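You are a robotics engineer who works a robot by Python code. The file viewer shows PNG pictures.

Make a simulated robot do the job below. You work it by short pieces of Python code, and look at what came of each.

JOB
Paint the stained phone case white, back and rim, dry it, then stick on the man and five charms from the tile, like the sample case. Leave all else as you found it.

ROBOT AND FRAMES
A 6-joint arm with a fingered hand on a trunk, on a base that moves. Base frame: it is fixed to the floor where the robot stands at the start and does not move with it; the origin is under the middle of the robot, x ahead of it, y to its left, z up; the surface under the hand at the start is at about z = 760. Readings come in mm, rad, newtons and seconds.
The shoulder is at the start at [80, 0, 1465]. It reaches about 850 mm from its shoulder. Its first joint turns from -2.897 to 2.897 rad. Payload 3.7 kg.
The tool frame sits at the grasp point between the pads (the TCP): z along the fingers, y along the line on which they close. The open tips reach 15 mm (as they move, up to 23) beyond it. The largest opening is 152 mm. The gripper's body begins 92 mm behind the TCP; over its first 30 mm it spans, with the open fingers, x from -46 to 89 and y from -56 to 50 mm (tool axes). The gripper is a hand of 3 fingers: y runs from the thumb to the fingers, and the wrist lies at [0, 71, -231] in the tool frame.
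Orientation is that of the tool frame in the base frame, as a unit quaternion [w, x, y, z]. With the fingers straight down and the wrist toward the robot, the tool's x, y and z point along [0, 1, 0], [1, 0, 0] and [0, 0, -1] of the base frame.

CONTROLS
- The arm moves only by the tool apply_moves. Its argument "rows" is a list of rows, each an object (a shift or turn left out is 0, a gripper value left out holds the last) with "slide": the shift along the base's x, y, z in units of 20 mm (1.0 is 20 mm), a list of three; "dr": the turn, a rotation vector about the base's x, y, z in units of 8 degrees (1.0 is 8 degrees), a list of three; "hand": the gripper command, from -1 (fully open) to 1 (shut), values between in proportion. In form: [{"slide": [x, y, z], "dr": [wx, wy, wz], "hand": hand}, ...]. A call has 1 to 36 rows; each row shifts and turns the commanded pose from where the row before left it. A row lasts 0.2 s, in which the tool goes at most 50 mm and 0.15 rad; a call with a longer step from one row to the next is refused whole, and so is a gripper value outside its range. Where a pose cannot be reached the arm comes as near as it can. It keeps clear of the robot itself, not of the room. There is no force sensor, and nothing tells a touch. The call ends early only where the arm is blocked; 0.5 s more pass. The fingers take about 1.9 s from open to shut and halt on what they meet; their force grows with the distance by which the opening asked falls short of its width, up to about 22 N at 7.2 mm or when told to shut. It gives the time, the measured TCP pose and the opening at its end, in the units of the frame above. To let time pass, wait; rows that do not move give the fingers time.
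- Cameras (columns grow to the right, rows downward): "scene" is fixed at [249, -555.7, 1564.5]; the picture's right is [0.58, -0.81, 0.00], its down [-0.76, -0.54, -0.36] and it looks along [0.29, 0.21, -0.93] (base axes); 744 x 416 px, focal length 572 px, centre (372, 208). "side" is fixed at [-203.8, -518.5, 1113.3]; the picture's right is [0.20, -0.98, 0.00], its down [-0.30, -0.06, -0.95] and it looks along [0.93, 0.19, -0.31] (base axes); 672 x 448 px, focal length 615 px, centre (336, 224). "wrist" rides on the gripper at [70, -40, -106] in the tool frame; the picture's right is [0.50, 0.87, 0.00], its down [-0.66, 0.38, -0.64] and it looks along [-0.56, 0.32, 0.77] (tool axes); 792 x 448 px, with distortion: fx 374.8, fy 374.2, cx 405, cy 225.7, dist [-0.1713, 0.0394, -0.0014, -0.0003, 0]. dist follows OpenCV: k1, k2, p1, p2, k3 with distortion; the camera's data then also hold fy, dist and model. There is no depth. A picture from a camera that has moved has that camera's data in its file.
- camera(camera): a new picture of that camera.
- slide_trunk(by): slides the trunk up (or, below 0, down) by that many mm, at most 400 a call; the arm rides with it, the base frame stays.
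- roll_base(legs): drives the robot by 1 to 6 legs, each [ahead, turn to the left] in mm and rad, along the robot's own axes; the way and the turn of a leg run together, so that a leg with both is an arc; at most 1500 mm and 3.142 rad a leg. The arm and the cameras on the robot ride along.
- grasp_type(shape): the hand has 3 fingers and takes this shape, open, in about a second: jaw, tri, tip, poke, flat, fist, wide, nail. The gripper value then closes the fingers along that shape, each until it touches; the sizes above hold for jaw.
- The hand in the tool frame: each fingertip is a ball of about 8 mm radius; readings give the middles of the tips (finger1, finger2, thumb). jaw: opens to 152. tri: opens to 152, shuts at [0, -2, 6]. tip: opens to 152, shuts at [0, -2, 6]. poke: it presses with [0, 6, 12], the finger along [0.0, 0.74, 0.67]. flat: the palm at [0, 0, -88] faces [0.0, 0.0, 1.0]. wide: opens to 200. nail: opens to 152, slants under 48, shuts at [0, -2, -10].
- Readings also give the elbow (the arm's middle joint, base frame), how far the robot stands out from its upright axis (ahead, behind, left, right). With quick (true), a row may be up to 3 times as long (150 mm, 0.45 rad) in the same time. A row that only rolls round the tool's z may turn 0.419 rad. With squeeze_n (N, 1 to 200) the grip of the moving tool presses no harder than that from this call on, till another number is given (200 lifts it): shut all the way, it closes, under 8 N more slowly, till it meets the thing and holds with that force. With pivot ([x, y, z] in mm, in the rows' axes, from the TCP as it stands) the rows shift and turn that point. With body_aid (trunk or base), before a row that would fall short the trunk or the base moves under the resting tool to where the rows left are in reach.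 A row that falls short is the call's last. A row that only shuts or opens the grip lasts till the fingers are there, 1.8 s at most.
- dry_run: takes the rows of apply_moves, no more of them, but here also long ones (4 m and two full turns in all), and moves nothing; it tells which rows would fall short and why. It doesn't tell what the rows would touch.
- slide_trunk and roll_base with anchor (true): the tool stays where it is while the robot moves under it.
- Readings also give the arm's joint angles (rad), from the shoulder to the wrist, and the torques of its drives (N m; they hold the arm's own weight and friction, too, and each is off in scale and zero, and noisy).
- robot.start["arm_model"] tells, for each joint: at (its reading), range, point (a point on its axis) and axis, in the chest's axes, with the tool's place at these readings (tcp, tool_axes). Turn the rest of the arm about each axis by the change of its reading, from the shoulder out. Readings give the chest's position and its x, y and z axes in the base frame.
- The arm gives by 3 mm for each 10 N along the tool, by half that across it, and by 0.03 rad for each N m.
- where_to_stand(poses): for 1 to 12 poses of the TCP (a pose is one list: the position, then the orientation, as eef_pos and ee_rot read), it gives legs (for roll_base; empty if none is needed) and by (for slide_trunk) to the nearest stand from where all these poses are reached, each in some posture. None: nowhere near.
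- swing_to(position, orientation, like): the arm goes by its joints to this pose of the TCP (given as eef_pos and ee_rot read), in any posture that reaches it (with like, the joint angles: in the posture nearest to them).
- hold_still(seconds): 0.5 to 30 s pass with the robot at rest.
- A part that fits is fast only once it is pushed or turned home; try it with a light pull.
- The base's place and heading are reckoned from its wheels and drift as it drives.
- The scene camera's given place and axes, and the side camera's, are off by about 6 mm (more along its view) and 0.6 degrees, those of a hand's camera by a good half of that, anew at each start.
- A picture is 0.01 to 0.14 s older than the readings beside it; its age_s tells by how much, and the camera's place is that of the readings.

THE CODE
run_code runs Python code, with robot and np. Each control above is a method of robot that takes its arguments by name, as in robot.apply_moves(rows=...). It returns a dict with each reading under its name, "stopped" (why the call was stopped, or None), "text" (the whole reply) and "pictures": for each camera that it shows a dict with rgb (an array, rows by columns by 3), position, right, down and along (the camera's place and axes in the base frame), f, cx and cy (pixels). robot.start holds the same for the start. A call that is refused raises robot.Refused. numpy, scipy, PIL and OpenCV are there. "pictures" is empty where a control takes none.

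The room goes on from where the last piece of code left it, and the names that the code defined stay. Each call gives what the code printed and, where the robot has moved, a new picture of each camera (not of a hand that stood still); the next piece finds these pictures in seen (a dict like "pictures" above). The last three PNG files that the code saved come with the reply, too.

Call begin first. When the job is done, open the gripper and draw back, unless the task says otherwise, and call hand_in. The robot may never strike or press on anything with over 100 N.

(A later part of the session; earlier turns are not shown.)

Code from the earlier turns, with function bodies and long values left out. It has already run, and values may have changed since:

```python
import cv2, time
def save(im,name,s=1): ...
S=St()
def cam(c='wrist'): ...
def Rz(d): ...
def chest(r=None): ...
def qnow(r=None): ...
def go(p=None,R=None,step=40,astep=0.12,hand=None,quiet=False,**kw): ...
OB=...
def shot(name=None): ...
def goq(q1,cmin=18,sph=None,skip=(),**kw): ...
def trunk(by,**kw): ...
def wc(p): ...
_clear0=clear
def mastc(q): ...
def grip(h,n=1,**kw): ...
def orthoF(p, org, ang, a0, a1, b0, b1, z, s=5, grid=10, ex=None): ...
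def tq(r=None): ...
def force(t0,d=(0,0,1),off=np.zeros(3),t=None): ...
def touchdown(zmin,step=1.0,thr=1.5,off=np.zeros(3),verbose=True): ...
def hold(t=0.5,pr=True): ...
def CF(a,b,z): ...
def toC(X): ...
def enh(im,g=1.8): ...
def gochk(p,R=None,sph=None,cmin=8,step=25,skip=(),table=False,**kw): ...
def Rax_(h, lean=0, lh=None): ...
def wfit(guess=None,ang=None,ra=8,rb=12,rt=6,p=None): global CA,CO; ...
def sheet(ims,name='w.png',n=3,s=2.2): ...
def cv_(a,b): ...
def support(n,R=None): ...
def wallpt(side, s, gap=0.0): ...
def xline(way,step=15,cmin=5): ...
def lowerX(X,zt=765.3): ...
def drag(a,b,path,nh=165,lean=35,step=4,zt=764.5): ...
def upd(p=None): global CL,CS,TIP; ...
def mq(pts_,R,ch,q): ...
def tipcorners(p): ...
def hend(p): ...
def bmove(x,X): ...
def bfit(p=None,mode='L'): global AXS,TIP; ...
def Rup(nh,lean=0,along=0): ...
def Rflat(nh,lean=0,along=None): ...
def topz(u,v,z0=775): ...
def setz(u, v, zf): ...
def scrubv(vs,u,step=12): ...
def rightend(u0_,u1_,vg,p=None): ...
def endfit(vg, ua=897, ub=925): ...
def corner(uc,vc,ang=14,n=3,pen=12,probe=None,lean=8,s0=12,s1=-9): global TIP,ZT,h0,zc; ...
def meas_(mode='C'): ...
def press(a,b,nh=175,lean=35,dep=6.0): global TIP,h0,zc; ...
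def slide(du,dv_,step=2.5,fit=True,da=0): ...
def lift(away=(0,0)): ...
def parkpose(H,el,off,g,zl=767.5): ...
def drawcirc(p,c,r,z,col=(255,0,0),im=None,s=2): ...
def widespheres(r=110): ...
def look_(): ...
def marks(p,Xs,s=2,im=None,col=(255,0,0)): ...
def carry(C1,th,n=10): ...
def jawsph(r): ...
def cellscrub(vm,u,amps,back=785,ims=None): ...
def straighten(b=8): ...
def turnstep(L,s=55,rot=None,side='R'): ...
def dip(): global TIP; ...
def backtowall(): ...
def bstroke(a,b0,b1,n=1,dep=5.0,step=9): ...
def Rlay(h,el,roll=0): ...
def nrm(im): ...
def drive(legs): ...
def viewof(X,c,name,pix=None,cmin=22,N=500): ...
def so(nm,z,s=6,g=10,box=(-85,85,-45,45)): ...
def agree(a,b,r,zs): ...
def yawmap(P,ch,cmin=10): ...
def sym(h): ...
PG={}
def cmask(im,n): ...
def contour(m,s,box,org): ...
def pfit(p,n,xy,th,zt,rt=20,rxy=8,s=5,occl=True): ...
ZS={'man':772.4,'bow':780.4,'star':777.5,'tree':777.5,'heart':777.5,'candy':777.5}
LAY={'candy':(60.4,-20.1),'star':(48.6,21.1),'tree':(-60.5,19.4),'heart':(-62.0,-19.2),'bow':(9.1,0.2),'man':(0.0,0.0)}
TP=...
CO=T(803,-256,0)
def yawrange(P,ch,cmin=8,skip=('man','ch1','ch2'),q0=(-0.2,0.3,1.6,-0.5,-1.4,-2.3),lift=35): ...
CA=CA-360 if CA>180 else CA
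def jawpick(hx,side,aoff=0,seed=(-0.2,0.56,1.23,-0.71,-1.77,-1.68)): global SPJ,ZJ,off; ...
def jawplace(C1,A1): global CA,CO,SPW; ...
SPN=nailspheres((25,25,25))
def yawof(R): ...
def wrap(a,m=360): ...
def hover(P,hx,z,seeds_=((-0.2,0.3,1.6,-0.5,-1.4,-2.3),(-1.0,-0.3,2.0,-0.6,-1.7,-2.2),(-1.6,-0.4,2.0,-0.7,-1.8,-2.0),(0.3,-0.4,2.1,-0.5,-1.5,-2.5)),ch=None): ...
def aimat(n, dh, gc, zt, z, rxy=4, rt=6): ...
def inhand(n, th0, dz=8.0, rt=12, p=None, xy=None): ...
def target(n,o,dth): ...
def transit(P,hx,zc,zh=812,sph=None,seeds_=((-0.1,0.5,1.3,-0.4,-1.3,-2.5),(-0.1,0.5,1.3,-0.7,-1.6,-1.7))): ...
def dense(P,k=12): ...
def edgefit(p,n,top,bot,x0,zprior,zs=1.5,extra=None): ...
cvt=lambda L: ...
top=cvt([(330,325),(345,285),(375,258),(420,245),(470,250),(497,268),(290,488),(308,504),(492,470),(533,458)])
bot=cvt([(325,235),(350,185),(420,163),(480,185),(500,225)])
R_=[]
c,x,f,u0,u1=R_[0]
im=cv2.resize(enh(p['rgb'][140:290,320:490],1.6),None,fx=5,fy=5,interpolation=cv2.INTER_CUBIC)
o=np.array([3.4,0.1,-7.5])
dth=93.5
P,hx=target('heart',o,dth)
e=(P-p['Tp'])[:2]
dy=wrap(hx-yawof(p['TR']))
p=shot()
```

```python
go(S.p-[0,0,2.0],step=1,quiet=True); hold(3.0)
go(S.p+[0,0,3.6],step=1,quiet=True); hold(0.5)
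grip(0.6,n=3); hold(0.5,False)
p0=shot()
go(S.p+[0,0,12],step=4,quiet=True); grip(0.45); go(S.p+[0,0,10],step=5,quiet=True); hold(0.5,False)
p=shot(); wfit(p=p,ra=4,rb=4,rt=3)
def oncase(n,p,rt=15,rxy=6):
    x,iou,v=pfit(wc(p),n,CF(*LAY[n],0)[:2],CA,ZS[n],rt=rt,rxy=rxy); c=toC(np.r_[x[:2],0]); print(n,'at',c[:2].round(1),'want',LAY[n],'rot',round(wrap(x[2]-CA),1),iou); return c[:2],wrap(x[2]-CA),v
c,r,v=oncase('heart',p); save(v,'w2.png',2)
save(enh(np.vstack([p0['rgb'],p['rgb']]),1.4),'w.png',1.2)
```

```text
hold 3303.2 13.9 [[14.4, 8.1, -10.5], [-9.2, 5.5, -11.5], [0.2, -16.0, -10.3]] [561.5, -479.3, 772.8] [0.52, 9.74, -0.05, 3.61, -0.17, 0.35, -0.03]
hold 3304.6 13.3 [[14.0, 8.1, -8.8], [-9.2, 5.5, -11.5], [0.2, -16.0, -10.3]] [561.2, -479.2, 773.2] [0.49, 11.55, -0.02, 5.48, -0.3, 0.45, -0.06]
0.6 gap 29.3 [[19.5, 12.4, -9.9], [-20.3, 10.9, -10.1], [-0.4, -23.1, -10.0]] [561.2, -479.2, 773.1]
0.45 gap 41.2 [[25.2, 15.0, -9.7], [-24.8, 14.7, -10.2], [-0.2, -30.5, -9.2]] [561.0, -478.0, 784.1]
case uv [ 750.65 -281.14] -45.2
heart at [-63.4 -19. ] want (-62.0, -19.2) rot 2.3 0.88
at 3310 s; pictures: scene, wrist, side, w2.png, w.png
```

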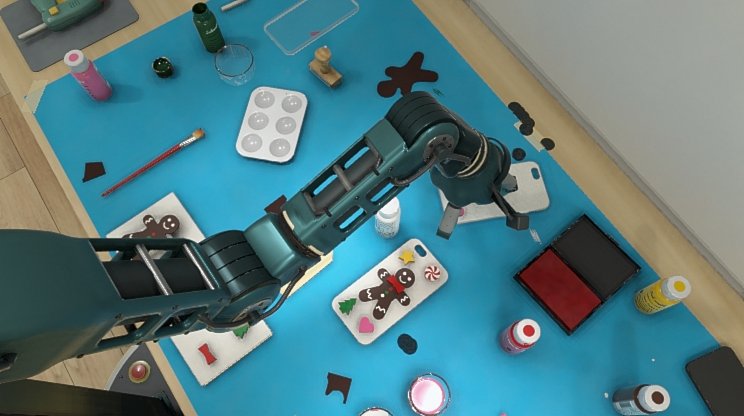

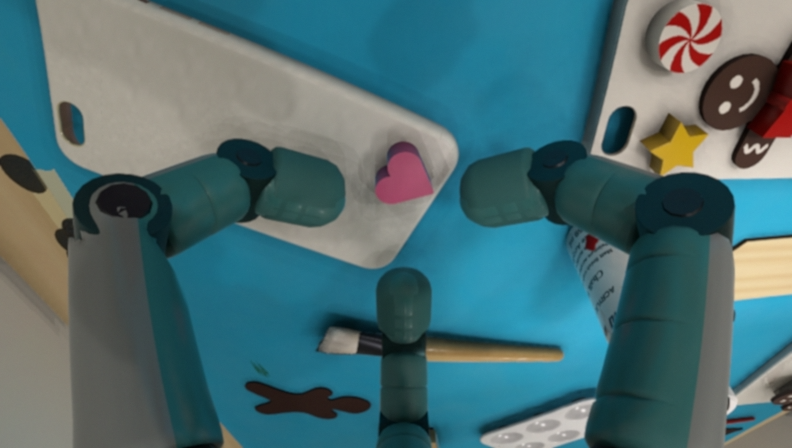

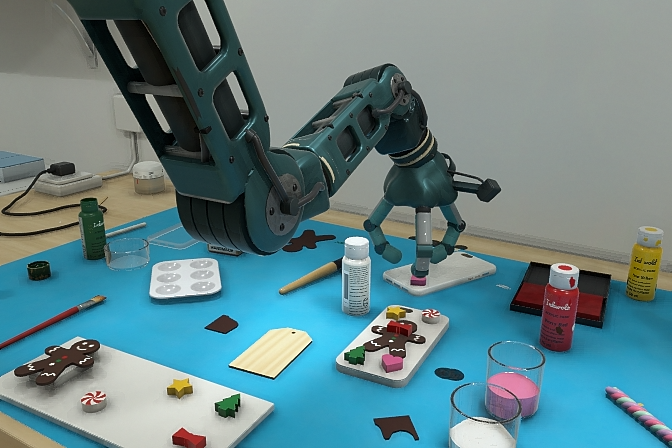

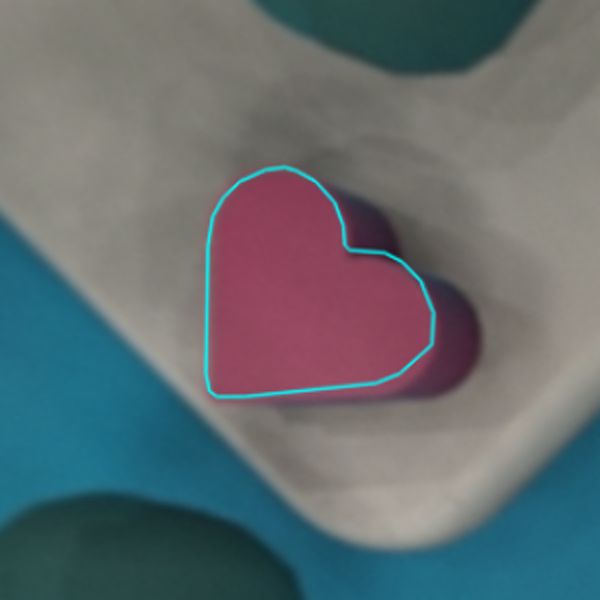

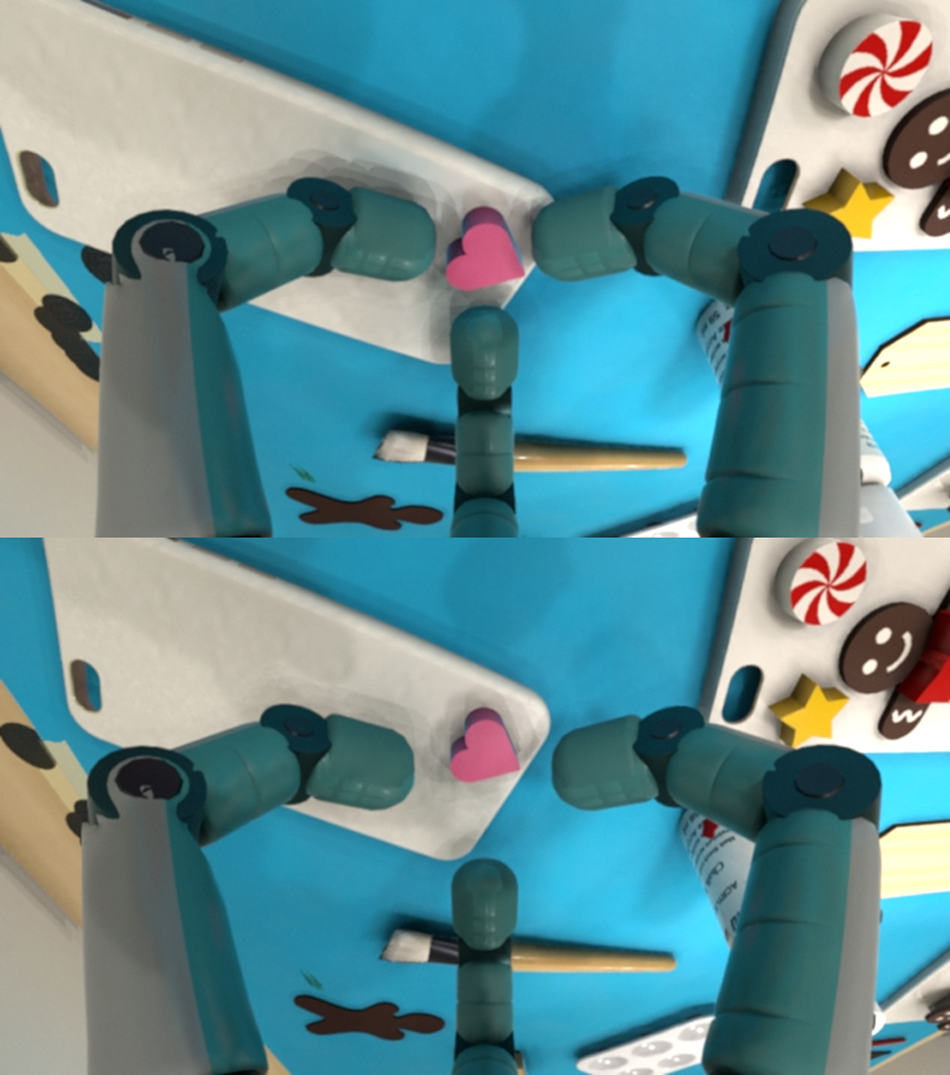

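```python
def press(ab,z0,zmin,extra=3.0,t=3.0,hx=None,verbose=False):
    # shut fingertips, centred over case point ab
    X=CF(*ab,0); R=S.R if hx is None else Rax_(hx)
    go(np.r_[X[:2],z0+6],R,step=8,quiet=True); hold(0.5,False); p=shot(); e=(X-p['Tp'])[:2]; print('err',e)
    go(np.r_[S.p[:2]+np.clip(e,-3,3),z0],step=4,quiet=True); hold(0.5,False); T0=tq()
    ok=touchdown(zmin,0.8,2.0,verbose=verbose); zt=S.last['eef_pos'][2]
    assert ok,'no touch'
    go(S.p-[0,0,extra],step=1,quiet=True); hold(t,False); F=force(T0); p=shot(); print('touch at',zt,'cmd',S.p[2].round(1),'F',round(F,1))
    go(np.r_[S.p[:2],z0+8],step=4,quiet=True); return p
grip(1.0); hold(0.5,False)
pp=press((-62.5,-19),787,774,verbose=True)
grip(0.45); hold(0.5,False); p=shot(); wfit(p=p,ra=4,rb=4,rt=3); c,r,v=oncase('heart',p)
save(enh(np.vstack([pp['rgb'],p['rgb']]),1.4),'w.png',1.2)
```

```text
1.0 gap 0.0 [[7.2, 4.5, -9.9], [-5.3, 3.6, -7.3], [-0.1, -8.2, -9.1]] [560.1, -480.1, 795.0]
err [-1.25  0.34]
z 786.2 meas 786.7 fk 788.7 F 0.16 [ 0.56 11.71  5.24 -0.37  0.59 -0.04]
z 785.4 meas 787.3 fk 787.7 F -0.09 [ 0.27 11.66  5.59 -0.42  0.48 -0.03]
z 784.6 meas 785.9 fk 787.3 F 0.18 [ 0.46 11.74  5.18 -0.37  0.59 -0.03]
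z 783.8 meas 785.2 fk 785.4 F -0.07 [ 0.49 11.73  5.27 -0.38  0.6  -0.03]
z 783.0 meas 782.9 fk 784.6 F 0.02 [ 0.55 11.78  5.2  -0.37  0.61 -0.03]
z 782.2 meas 782.8 fk 784.6 F -0.07 [ 0.51 11.86  5.52 -0.34  0.5  -0.07]
z 781.4 meas 782.7 fk 782.3 F 0.13 [ 0.74 11.73  5.35 -0.26  0.59 -0.1 ]
z 780.6 meas 781.5 fk 782.2 F 0.17 [ 0.77 12.38  5.16 -0.26  0.54 -0.11]
z 779.8 meas 781.2 fk 781.5 F -0.08 [ 0.47 11.68  5.24 -0.39  0.6  -0.03]
z 779.0 meas 780.6 fk 781.3 F -0.36 [ 0.45 12.45  5.37 -0.34  0.53 -0.05]
z 778.2 meas 777.9 fk 780.1 F -0.59 [ 0.17 11.78  5.62 -0.42  0.59 -0.03]
z 777.4 meas 777.7 fk 780.2 F 1.89 [ 0.5  11.46  4.35 -0.37  0.55 -0.02]
z 776.6 meas 777.7 fk 779.7 F 2.07 [ 0.56 11.2   5.01 -0.27  0.33 -0.09]
touch at 777.7 cmd 773.6 F 5.9
0.45 gap 40.7 [[24.9, 14.9, -8.6], [-24.6, 15.3, -10.4], [-0.1, -28.6, -8.6]] [559.9, -480.3, 796.1]
case uv [ 749.35 -282.21] -45.1
heart at [-62.1 -18.5] want (-62.0, -19.2) rot 1.9 0.86
at 3328 s; pictures: scene, wrist, side, w.png
```

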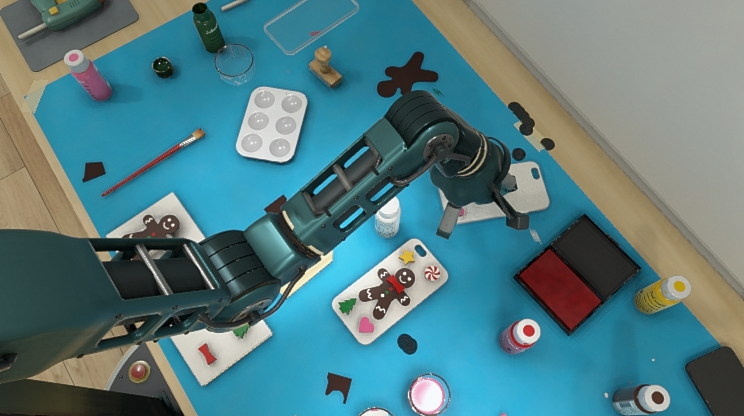

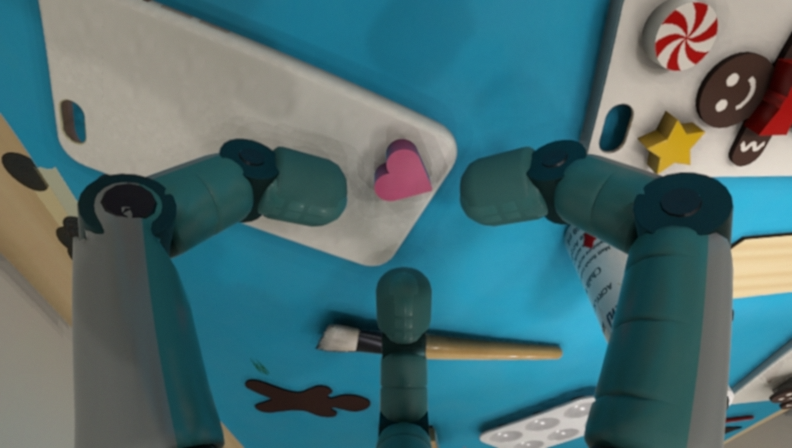

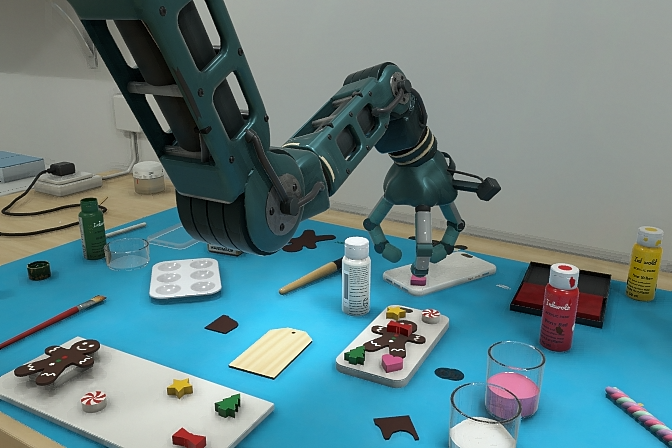

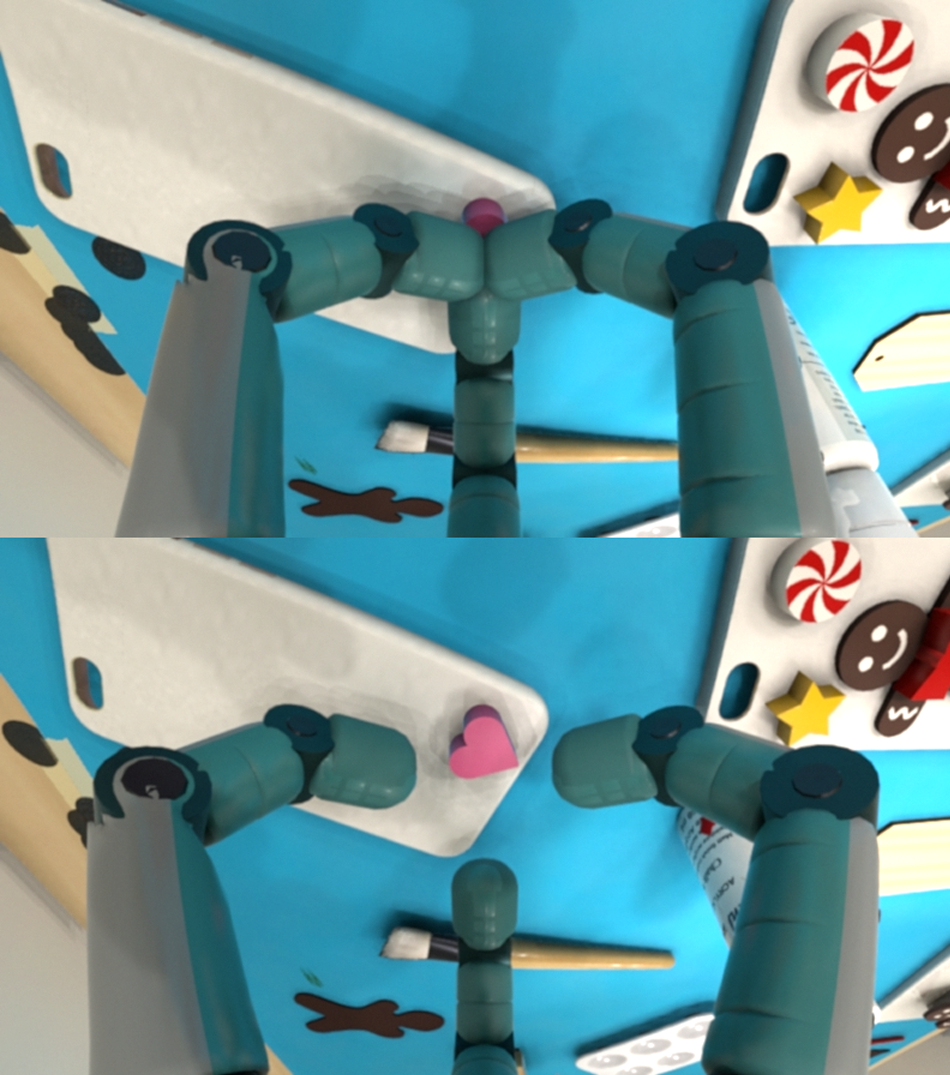

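```python
grip(0.6); hold(0.5,False); p=shot(); X=CF(-62.5,-18.8,0); e=(X-p['Tp'])[:2]; print(e)
go(np.r_[S.p[:2]+e,780],step=5,quiet=True); go(np.r_[S.p[:2],773.5],step=3,quiet=True); hold(0.5,False)
pa=shot(); print(pa['Tp']); sa=cam('scene'); d=np.array([np.cos(np.radians(hx+330)),np.sin(np.radians(hx+330)),0]); print(hx,d)
P0=S.p.copy(); go(P0-d*11.5,step=1.5,quiet=True); hold(0.5,False); pb=shot()
go(P0,step=3,quiet=True); go(np.r_[P0[:2],795],step=6,quiet=True); grip(0.45); hold(0.5,False)
p=shot(); wfit(p=p,ra=5,rb=6,rt=5); c,r,v=oncase('heart',p)
save(enh(np.vstack([pa['rgb'],pb['rgb']]),1.4),'w.png',1.2)
```

```text
0.6 gap 30.3 [[17.9, 10.7, -11.5], [-20.1, 10.6, -10.1], [0.0, -23.3, -11.4]] [559.9, -480.3, 796.1]
[-2.74 -1.97]
[ 557.2  -482.42  774.03]
221.3234998241952 [-0.98 -0.2   0.  ]
0.45 gap 39.8 [[24.6, 14.3, -10.0], [-24.9, 14.9, -9.8], [-0.2, -29.1, -9.6]] [556.5, -483.5, 795.0]
case uv [ 751.54 -281.01] -45.5
heart at [-62.8 -18.8] want (-62.0, -19.2) rot 1.3 0.86
at 3338 s; pictures: scene, wrist, side, w.png
```

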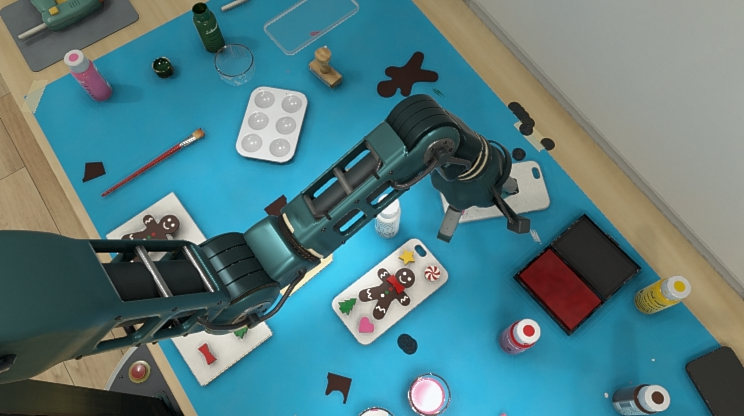

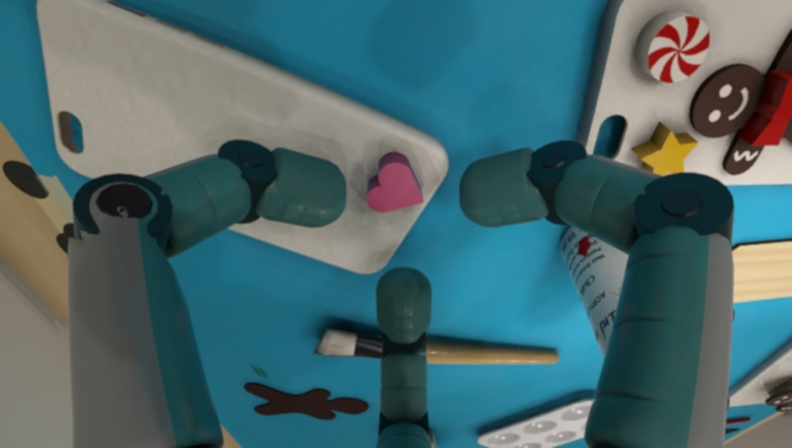

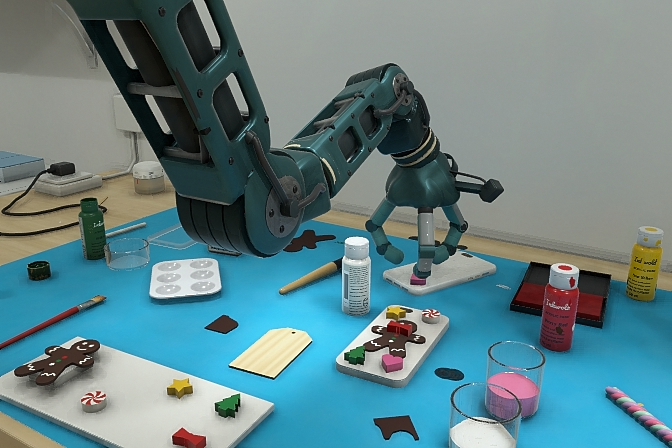

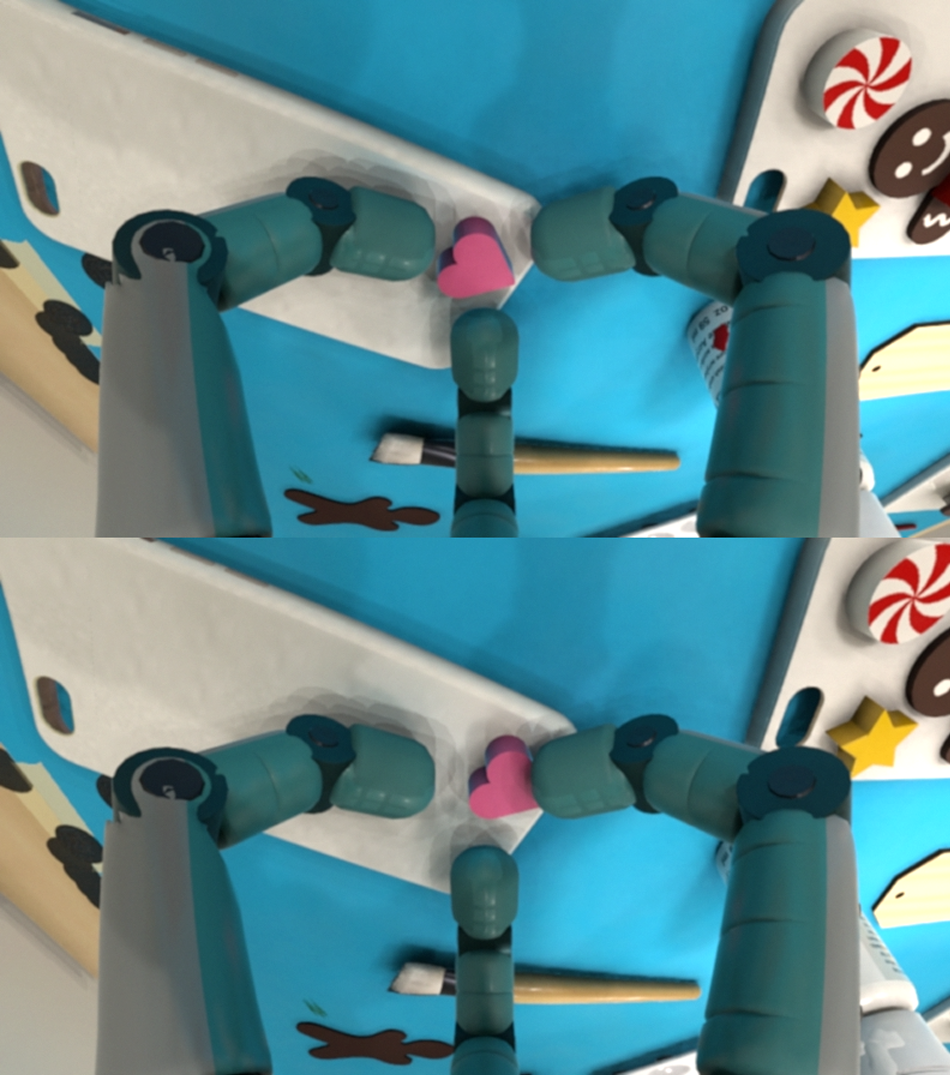

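```python
def shift(a,b,box):
    x0,y0,x1,y1=box; A=cv2.cvtColor(a['rgb'],cv2.COLOR_RGB2GRAY)[y0:y1,x0:x1].astype(np.float32); B=cv2.cvtColor(b['rgb'],cv2.COLOR_RGB2GRAY)[y0:y1,x0:x1].astype(np.float32)
    M=np.eye(2,3,dtype=np.float32); cc,M=cv2.findTransformECC(A,B,M,cv2.MOTION_TRANSLATION,(3,100,1e-5),None,3); return M[:,2].round(2),round(cc,3)
sb=cam('scene'); print(shift(sa,sb,(526,156,556,190)))
grip(0.6); go(np.r_[P0[:2],780],step=5,quiet=True); go(P0,step=3,quiet=True); hold(0.5,False)
go(P0-d*8,step=3,quiet=True); go(P0-d*15,step=1.5,quiet=True); hold(0.5,False); pb=shot()
go(P0-d*5,step=3,quiet=True); go(np.r_[S.p[:2],795],step=6,quiet=True); grip(0.45); hold(0.5,False)
p=shot(); wfit(p=p,ra=6,rb=6,rt=5); c,r,v=oncase('heart',p); sc_=cam('scene'); print(shift(sb,sc_,(526,156,556,190)))
save(enh(np.vstack([pb['rgb'],p['rgb']]),1.4),'w.png',1.2)
```

```text
(array([ 0.55, -0.47], dtype=float32), 0.976)
0.6 gap 31.0 [[18.8, 11.1, -11.1], [-18.7, 10.7, -11.6], [0.6, -24.3, -9.7]] [556.5, -483.4, 794.9]
0.45 gap 39.6 [[24.9, 14.2, -9.0], [-25.2, 14.2, -10.2], [-0.9, -29.4, -9.2]] [560.8, -481.1, 795.6]
case uv [ 754.1  -280.32] -46.0
heart at [-62.9 -18.8] want (-62.0, -19.2) rot 0.8 0.87
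(array([ 0.67, -0.64], dtype=float32), 0.998)
at 3348 s; pictures: scene, wrist, side, w.png
```

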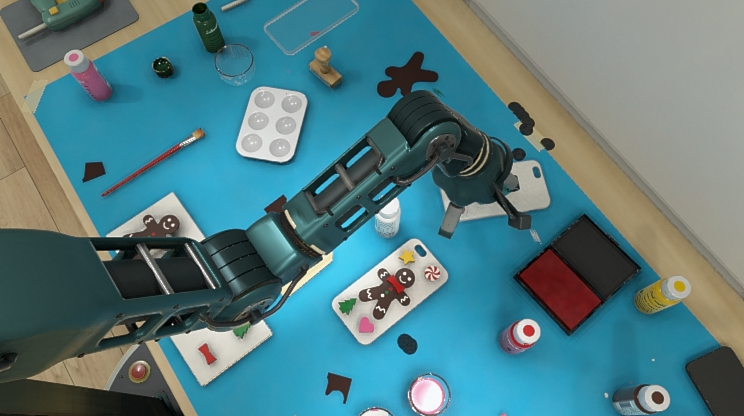

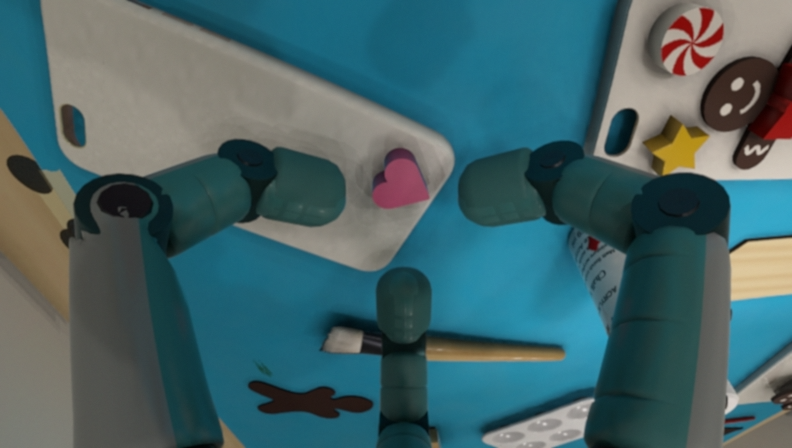

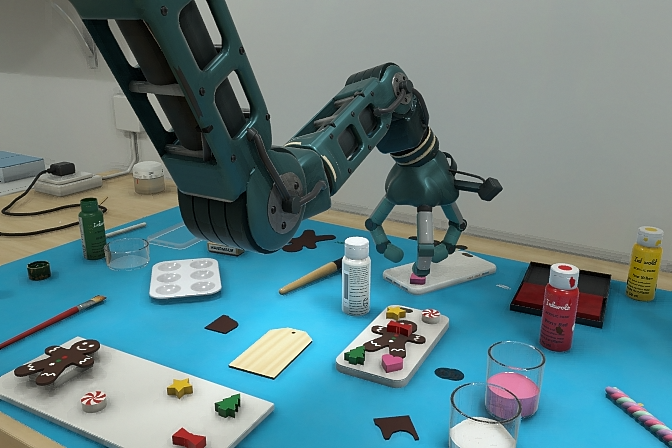

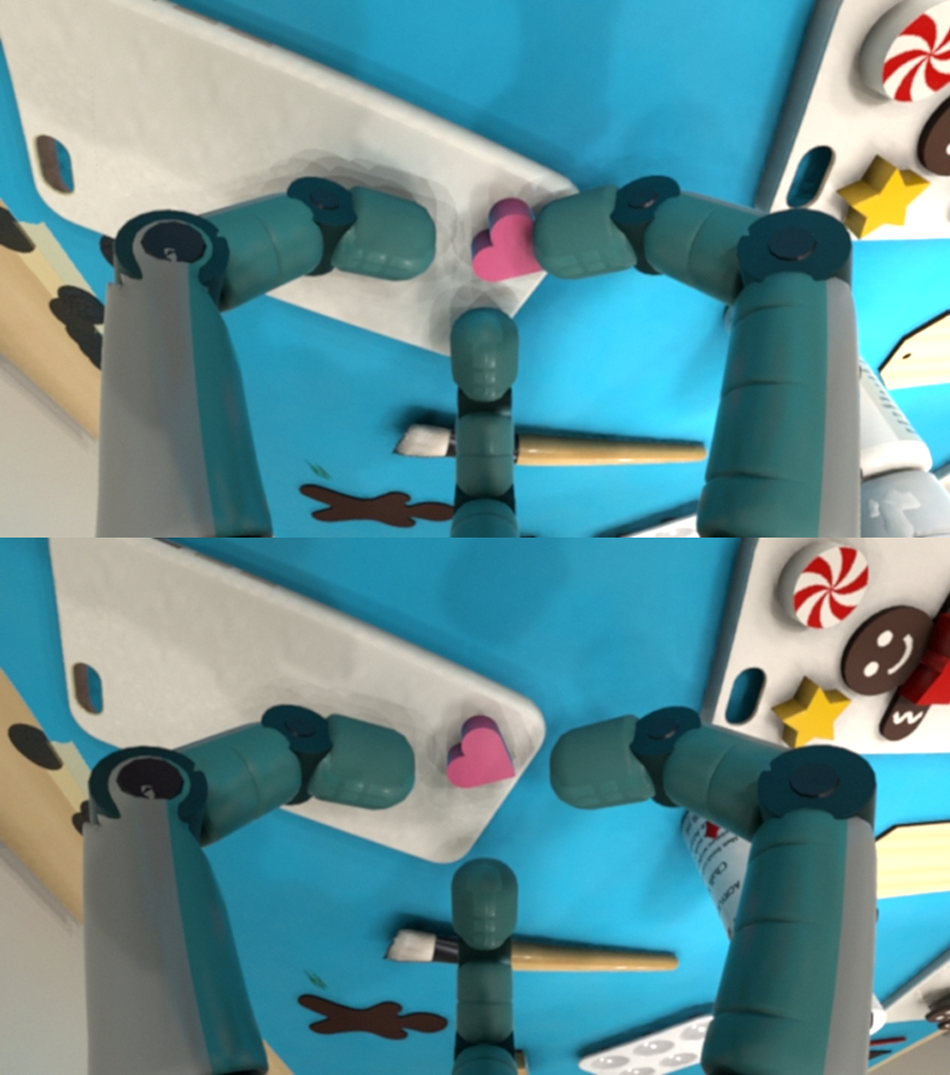

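```python
go(S.p+[0,0,25],step=10,quiet=True)
print({k:(np.round(v,0).tolist() if not isinstance(v,(tuple,list)) else v) for k,v in OB.items() if k in('case','man','ch1','ch2','white','tile')})
print(np.round(PG['man'],1).tolist())
print(S.last['chest position'],qnow())
```

```text
{'white': (481, -411, 18, 855), 'man': (268, -135, 50, 782), 'ch1': (235, -245, 55, 775), 'ch2': (220, -320, 50, 775), 'case': (np.float64(616.3991729747319), np.float64(-512.6747985503877), 85, 781)}
[[40.4, 4.4], [39.4, 7.0], [38.1, 9.2], [36.6, 10.5], [35.4, 12.1], [32.5, 13.5], [29.5, 14.4], [24.6, 14.9], [23.1, 14.8], [19.8, 13.4], [17.0, 13.5], [15.6, 14.1], [15.6, 16.2], [15.1, 17.9], [13.8, 18.9], [13.4, 19.9], [13.1, 25.4], [12.9, 27.0], [12.1, 28.9], [10.4, 30.9], [7.5, 32.2], [5.8, 32.5], [3.0, 32.0], [1.5, 31.1], [-0.2, 29.4], [-1.2, 27.4], [-1.6, 25.6], [-1.8, 18.8], [-2.2, 16.1], [-3.2, 15.0], [-4.1, 15.0], [-4.9, 14.6], [-9.5, 14.5], [-10.9, 14.8], [-14.6, 16.2], [-19.5, 19.0], [-21.6, 19.6], [-30.5, 23.9], [-33.2, 24.6], [-35.4, 24.5], [-39.1, 23.0], [-40.9, 21.4], [-42.0, 19.9], [-43.0, 16.8], [-43.0, 14.4], [-42.1, 11.9], [-40.4, 9.5], [-38.0, 7.9], [-24.5, 1.4], [-23.8, 0.6], [-23.8, -0.6], [-24.2, -1.2], [-26.1, -2.0], [-27.6, -3.2], [-31.6, -4.6], [-34.8, -6.5], [-37.8, -7.6], [-40.1, -9.6], [-41.5, -11.2], [-42.8, -14.1], [-42.9, -17.6], [-42.6, -18.8], [-41.9, -20.5], [-38.8, -23.6], [-36.2, -24.6], [-33.2, -24.8], [-30.1, -23.9], [-10.1, -14.5], [-7.5, -14.4], [-3.1, -14.8], [-2.0, -16.0], [-1.8, -25.4], [-1.2, -28.0], [-0.5, -29.5], [1.2, -31.4], [3.4, -32.5], [5.8, -32.9], [7.9, -32.5], [9.9, -31.6], [11.4, -30.1], [12.8, -27.5], [13.2, -23.9], [13.5, -13.9], [15.8, -13.5], [16.0, -12.0], [17.1, -11.9], [20.4, -13.6], [23.2, -14.5], [27.1, -14.8], [29.4, -14.5], [31.5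, -13.9], [35.1, -11.9], [37.8, -9.4], [39.9, -5.9], [40.9, -1.6], [40.9, 1.2]]
[48.8, -268.2, 1272.0] [ 0.    0.39  1.63 -0.33 -1.4  -2.67]
at 3349 s; pictures: scene, wrist, side
```

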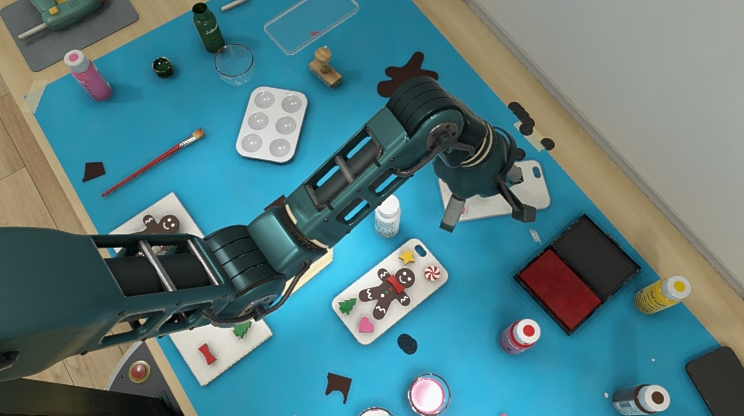

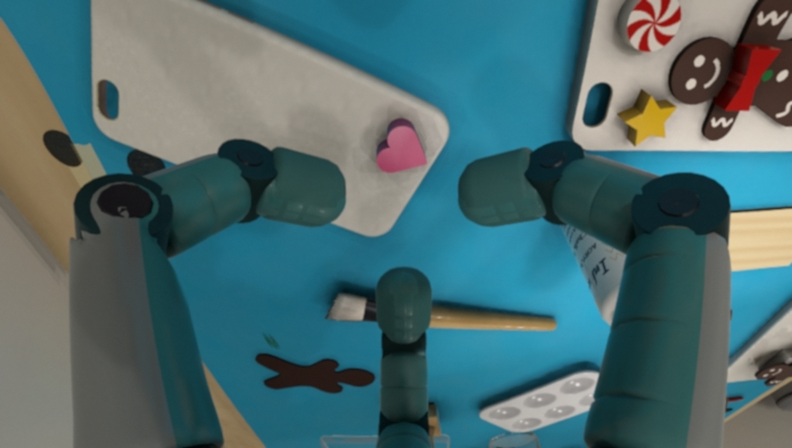

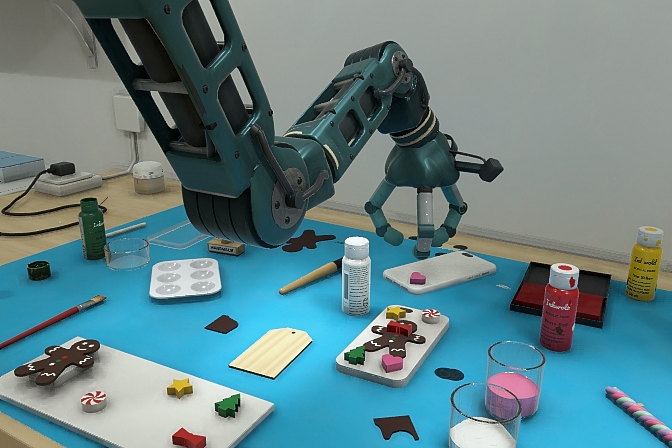

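```python
OB['case']=(CO[0],CO[1],85,781)
trunk(1450-chest()[0][2])
n='man'; gc=(35.5,0); dh=270; hxp=(TP[n][2]+dh)%360; G=np.r_[TP[n][:2],0]+Rz(TP[n][2])@[*gc,0]
grip(0.42)
q=hover(G,hxp,825); ql=hover(G,hxp,775,[q]); print(q,ql,mastc(q),mastc(ql),_clear0(np.r_[G[:2],776],Rax_(hxp),ql,None,SPN,('man','ch1'),False))
goq(q,sph=SPN,quiet=True,cmin=15); hold(0.5,False)
p=shot(); x,iou,v=pfit(wc(p),n,np.array(TP[n][:2]),TP[n][2],780.5,rt=6,rxy=6); print(x,iou,TP[n],p['Tp']); save(v,'w2.png',2.5)
save(enh(p['rgb'],1.4),'w.png',1.4)
```

```text
trunk [48.5, -268.1, 1448.8] [562.7, -481.6, 997.6] None
0.42 gap 41.9 [[25.7, 14.3, -9.4], [-26.4, 15.0, -10.6], [0.8, -30.7, -9.7]] [562.0, -481.9, 999.0]
[-1.29 -0.28  1.77 -0.69 -1.32 -1.76] [-1.29 -0.24  1.54 -0.73 -1.17 -1.63] 48.386928317740995 52.52559564828056 (77.7, 'ch2', 4)
[ 269.25 -141.78  -17.42] 0.73 (270.2, -142.4, -17.4) [ 304.71 -151.75  824.05]
at 3357 s; pictures: scene, wrist, side, w2.png, w.png
```

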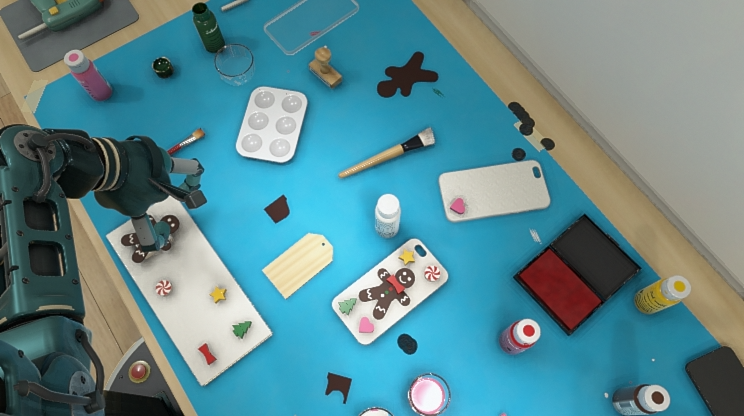

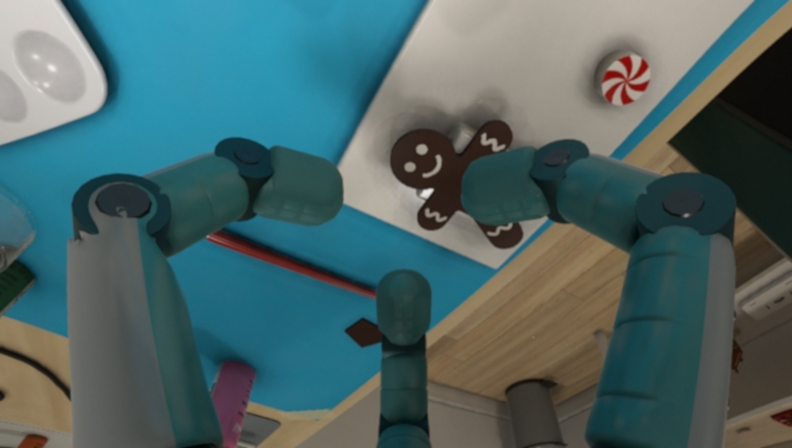

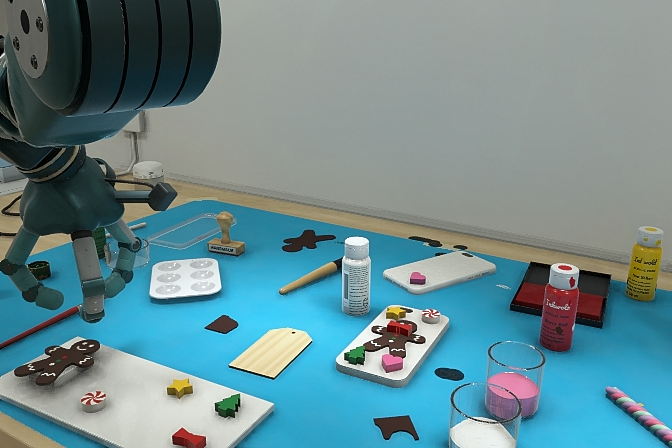

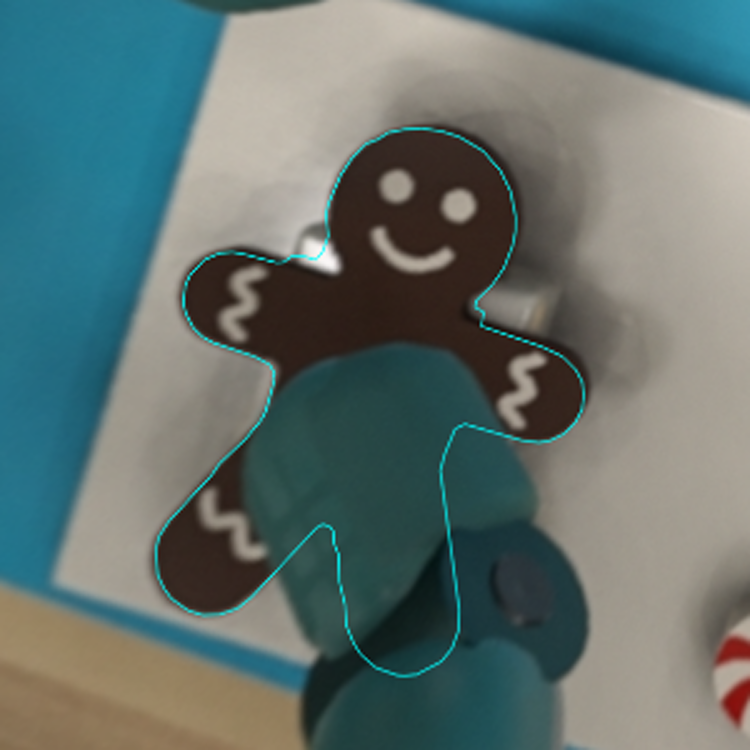

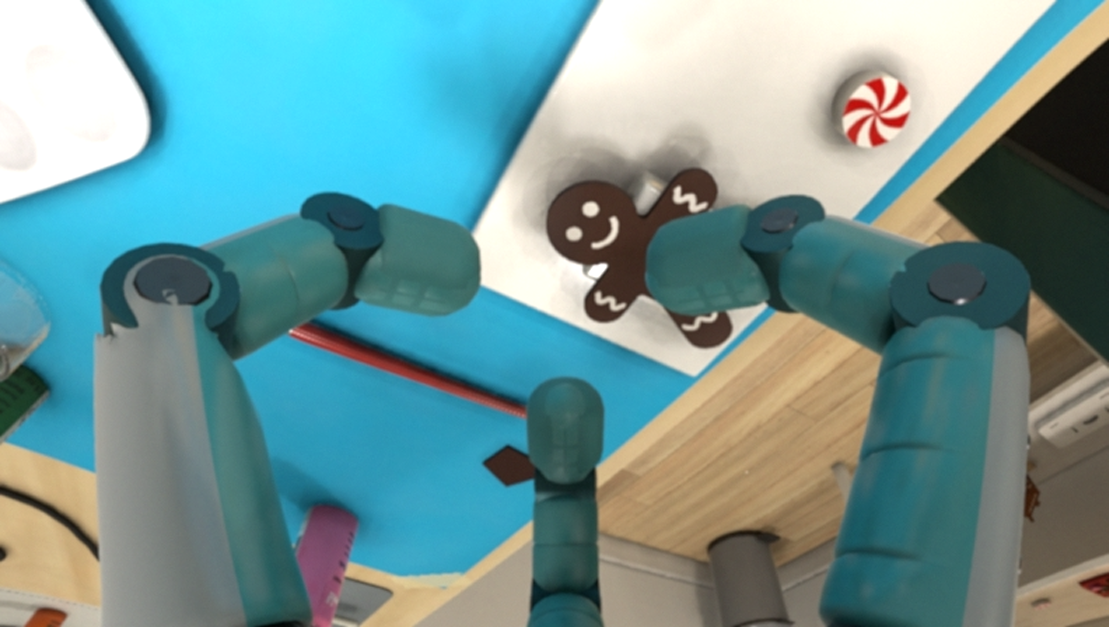

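```python
TP['man']=tuple(x)
sd=cam('side'); a=cv2.resize(sd['rgb'][320:410,0:130],None,fx=7,fy=7,interpolation=cv2.INTER_CUBIC)
save(a,'w2.png')
pm1=p
go(np.r_[S.p[:2]+(Rz(-17)@[-12,0,0])[:2],803],step=8,quiet=True); grip(0.1); hold(0.5,False)
pm2=shot(); print(pm2['Tp'])
ims=[orthoF(wc(pp_),TP['man'][:2],TP['man'][2],-50,50,-42,42,z_,6,10) for pp_,z_ in ((pm1,773),(pm2,773))]
save(enh(np.hstack(ims),1.4),'w.png',1.2)
```

```text
0.1 gap 68.5 [[37.3, 20.6, 3.0], [-37.2, 20.7, 3.8], [0.0, -42.4, 4.0]] [291.6, -149.6, 804.8]
[ 291.06 -148.87  803.97]
at 3360 s; pictures: scene, wrist, side, w2.png, w.png
```

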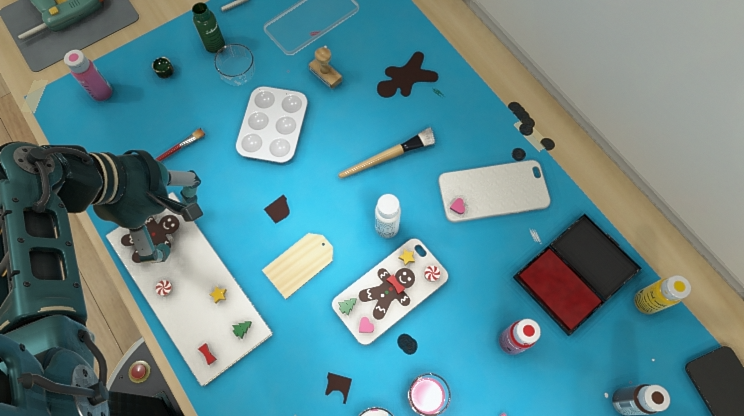

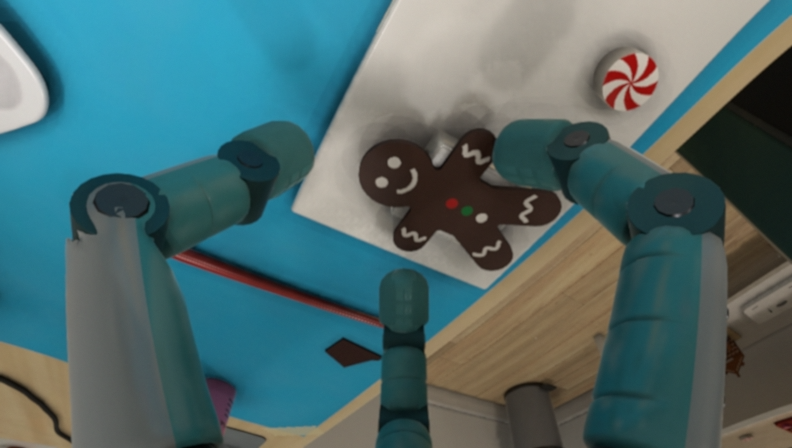

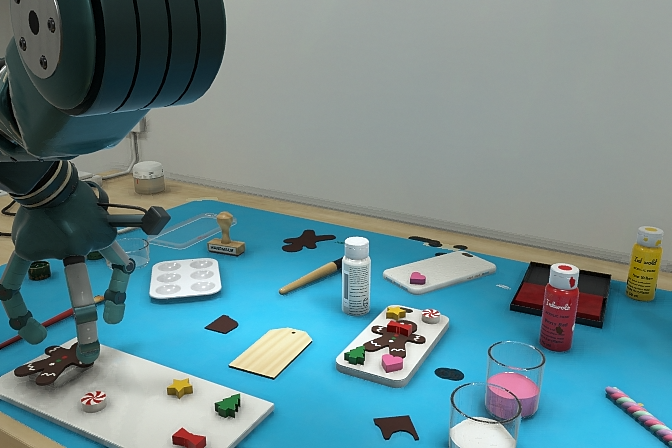

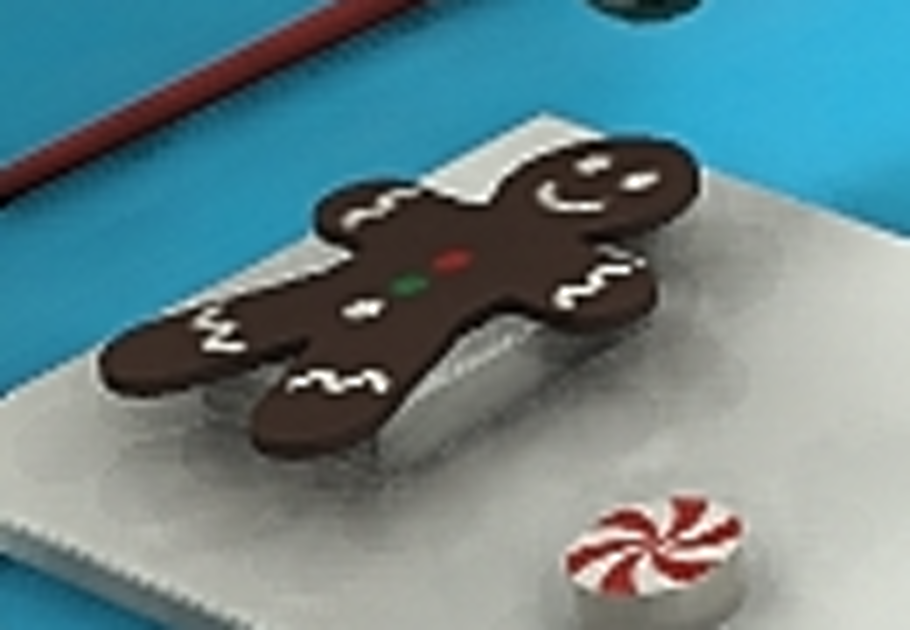

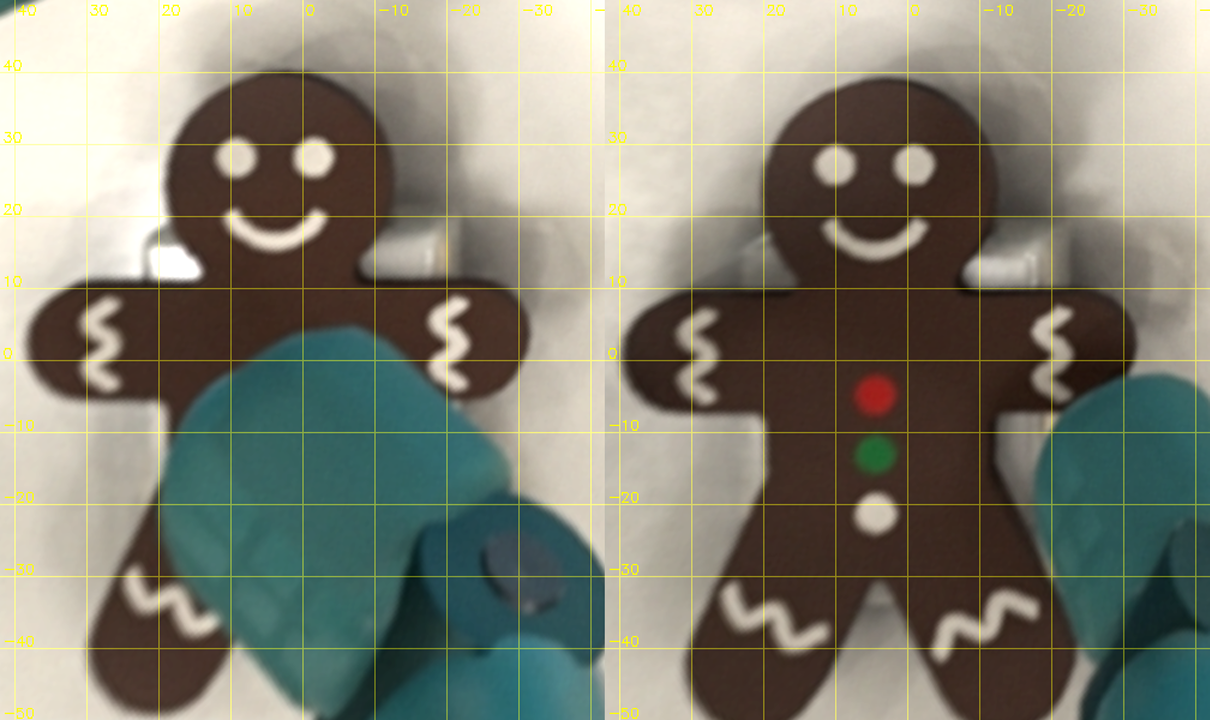

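```python
for zt in (778,780,782):
    print(zt,[pfit(wc(pp_),'man',np.array(TP['man'][:2]),TP['man'][2],zt,rt=3,rxy=4)[:2] for pp_ in (pm1,pm2)])
ims=[orthoF(wc(pp_),TP['man'][:2],TP['man'][2],-5,45,-36,36,z_,9,5) for pp_,z_ in ((pm1,777.5),(pm2,777.5))]
save(enh(np.hstack(ims),1.2),'w.png',1.1)
```

```text
778 [(array([ 268.53, -140.29,  -17.45]), 0.74), (array([ 266.97, -139.37,  -17.4 ]), 0.81)]
780 [(array([ 269.19, -141.45,  -17.57]), 0.74), (array([ 267.49, -140.71,  -17.43]), 0.82)]
782 [(array([ 269.66, -142.75,  -17.32]), 0.73), (array([ 268.05, -142.1 ,  -17.41]), 0.82)]
at 3360 s; pictures: w.png
```

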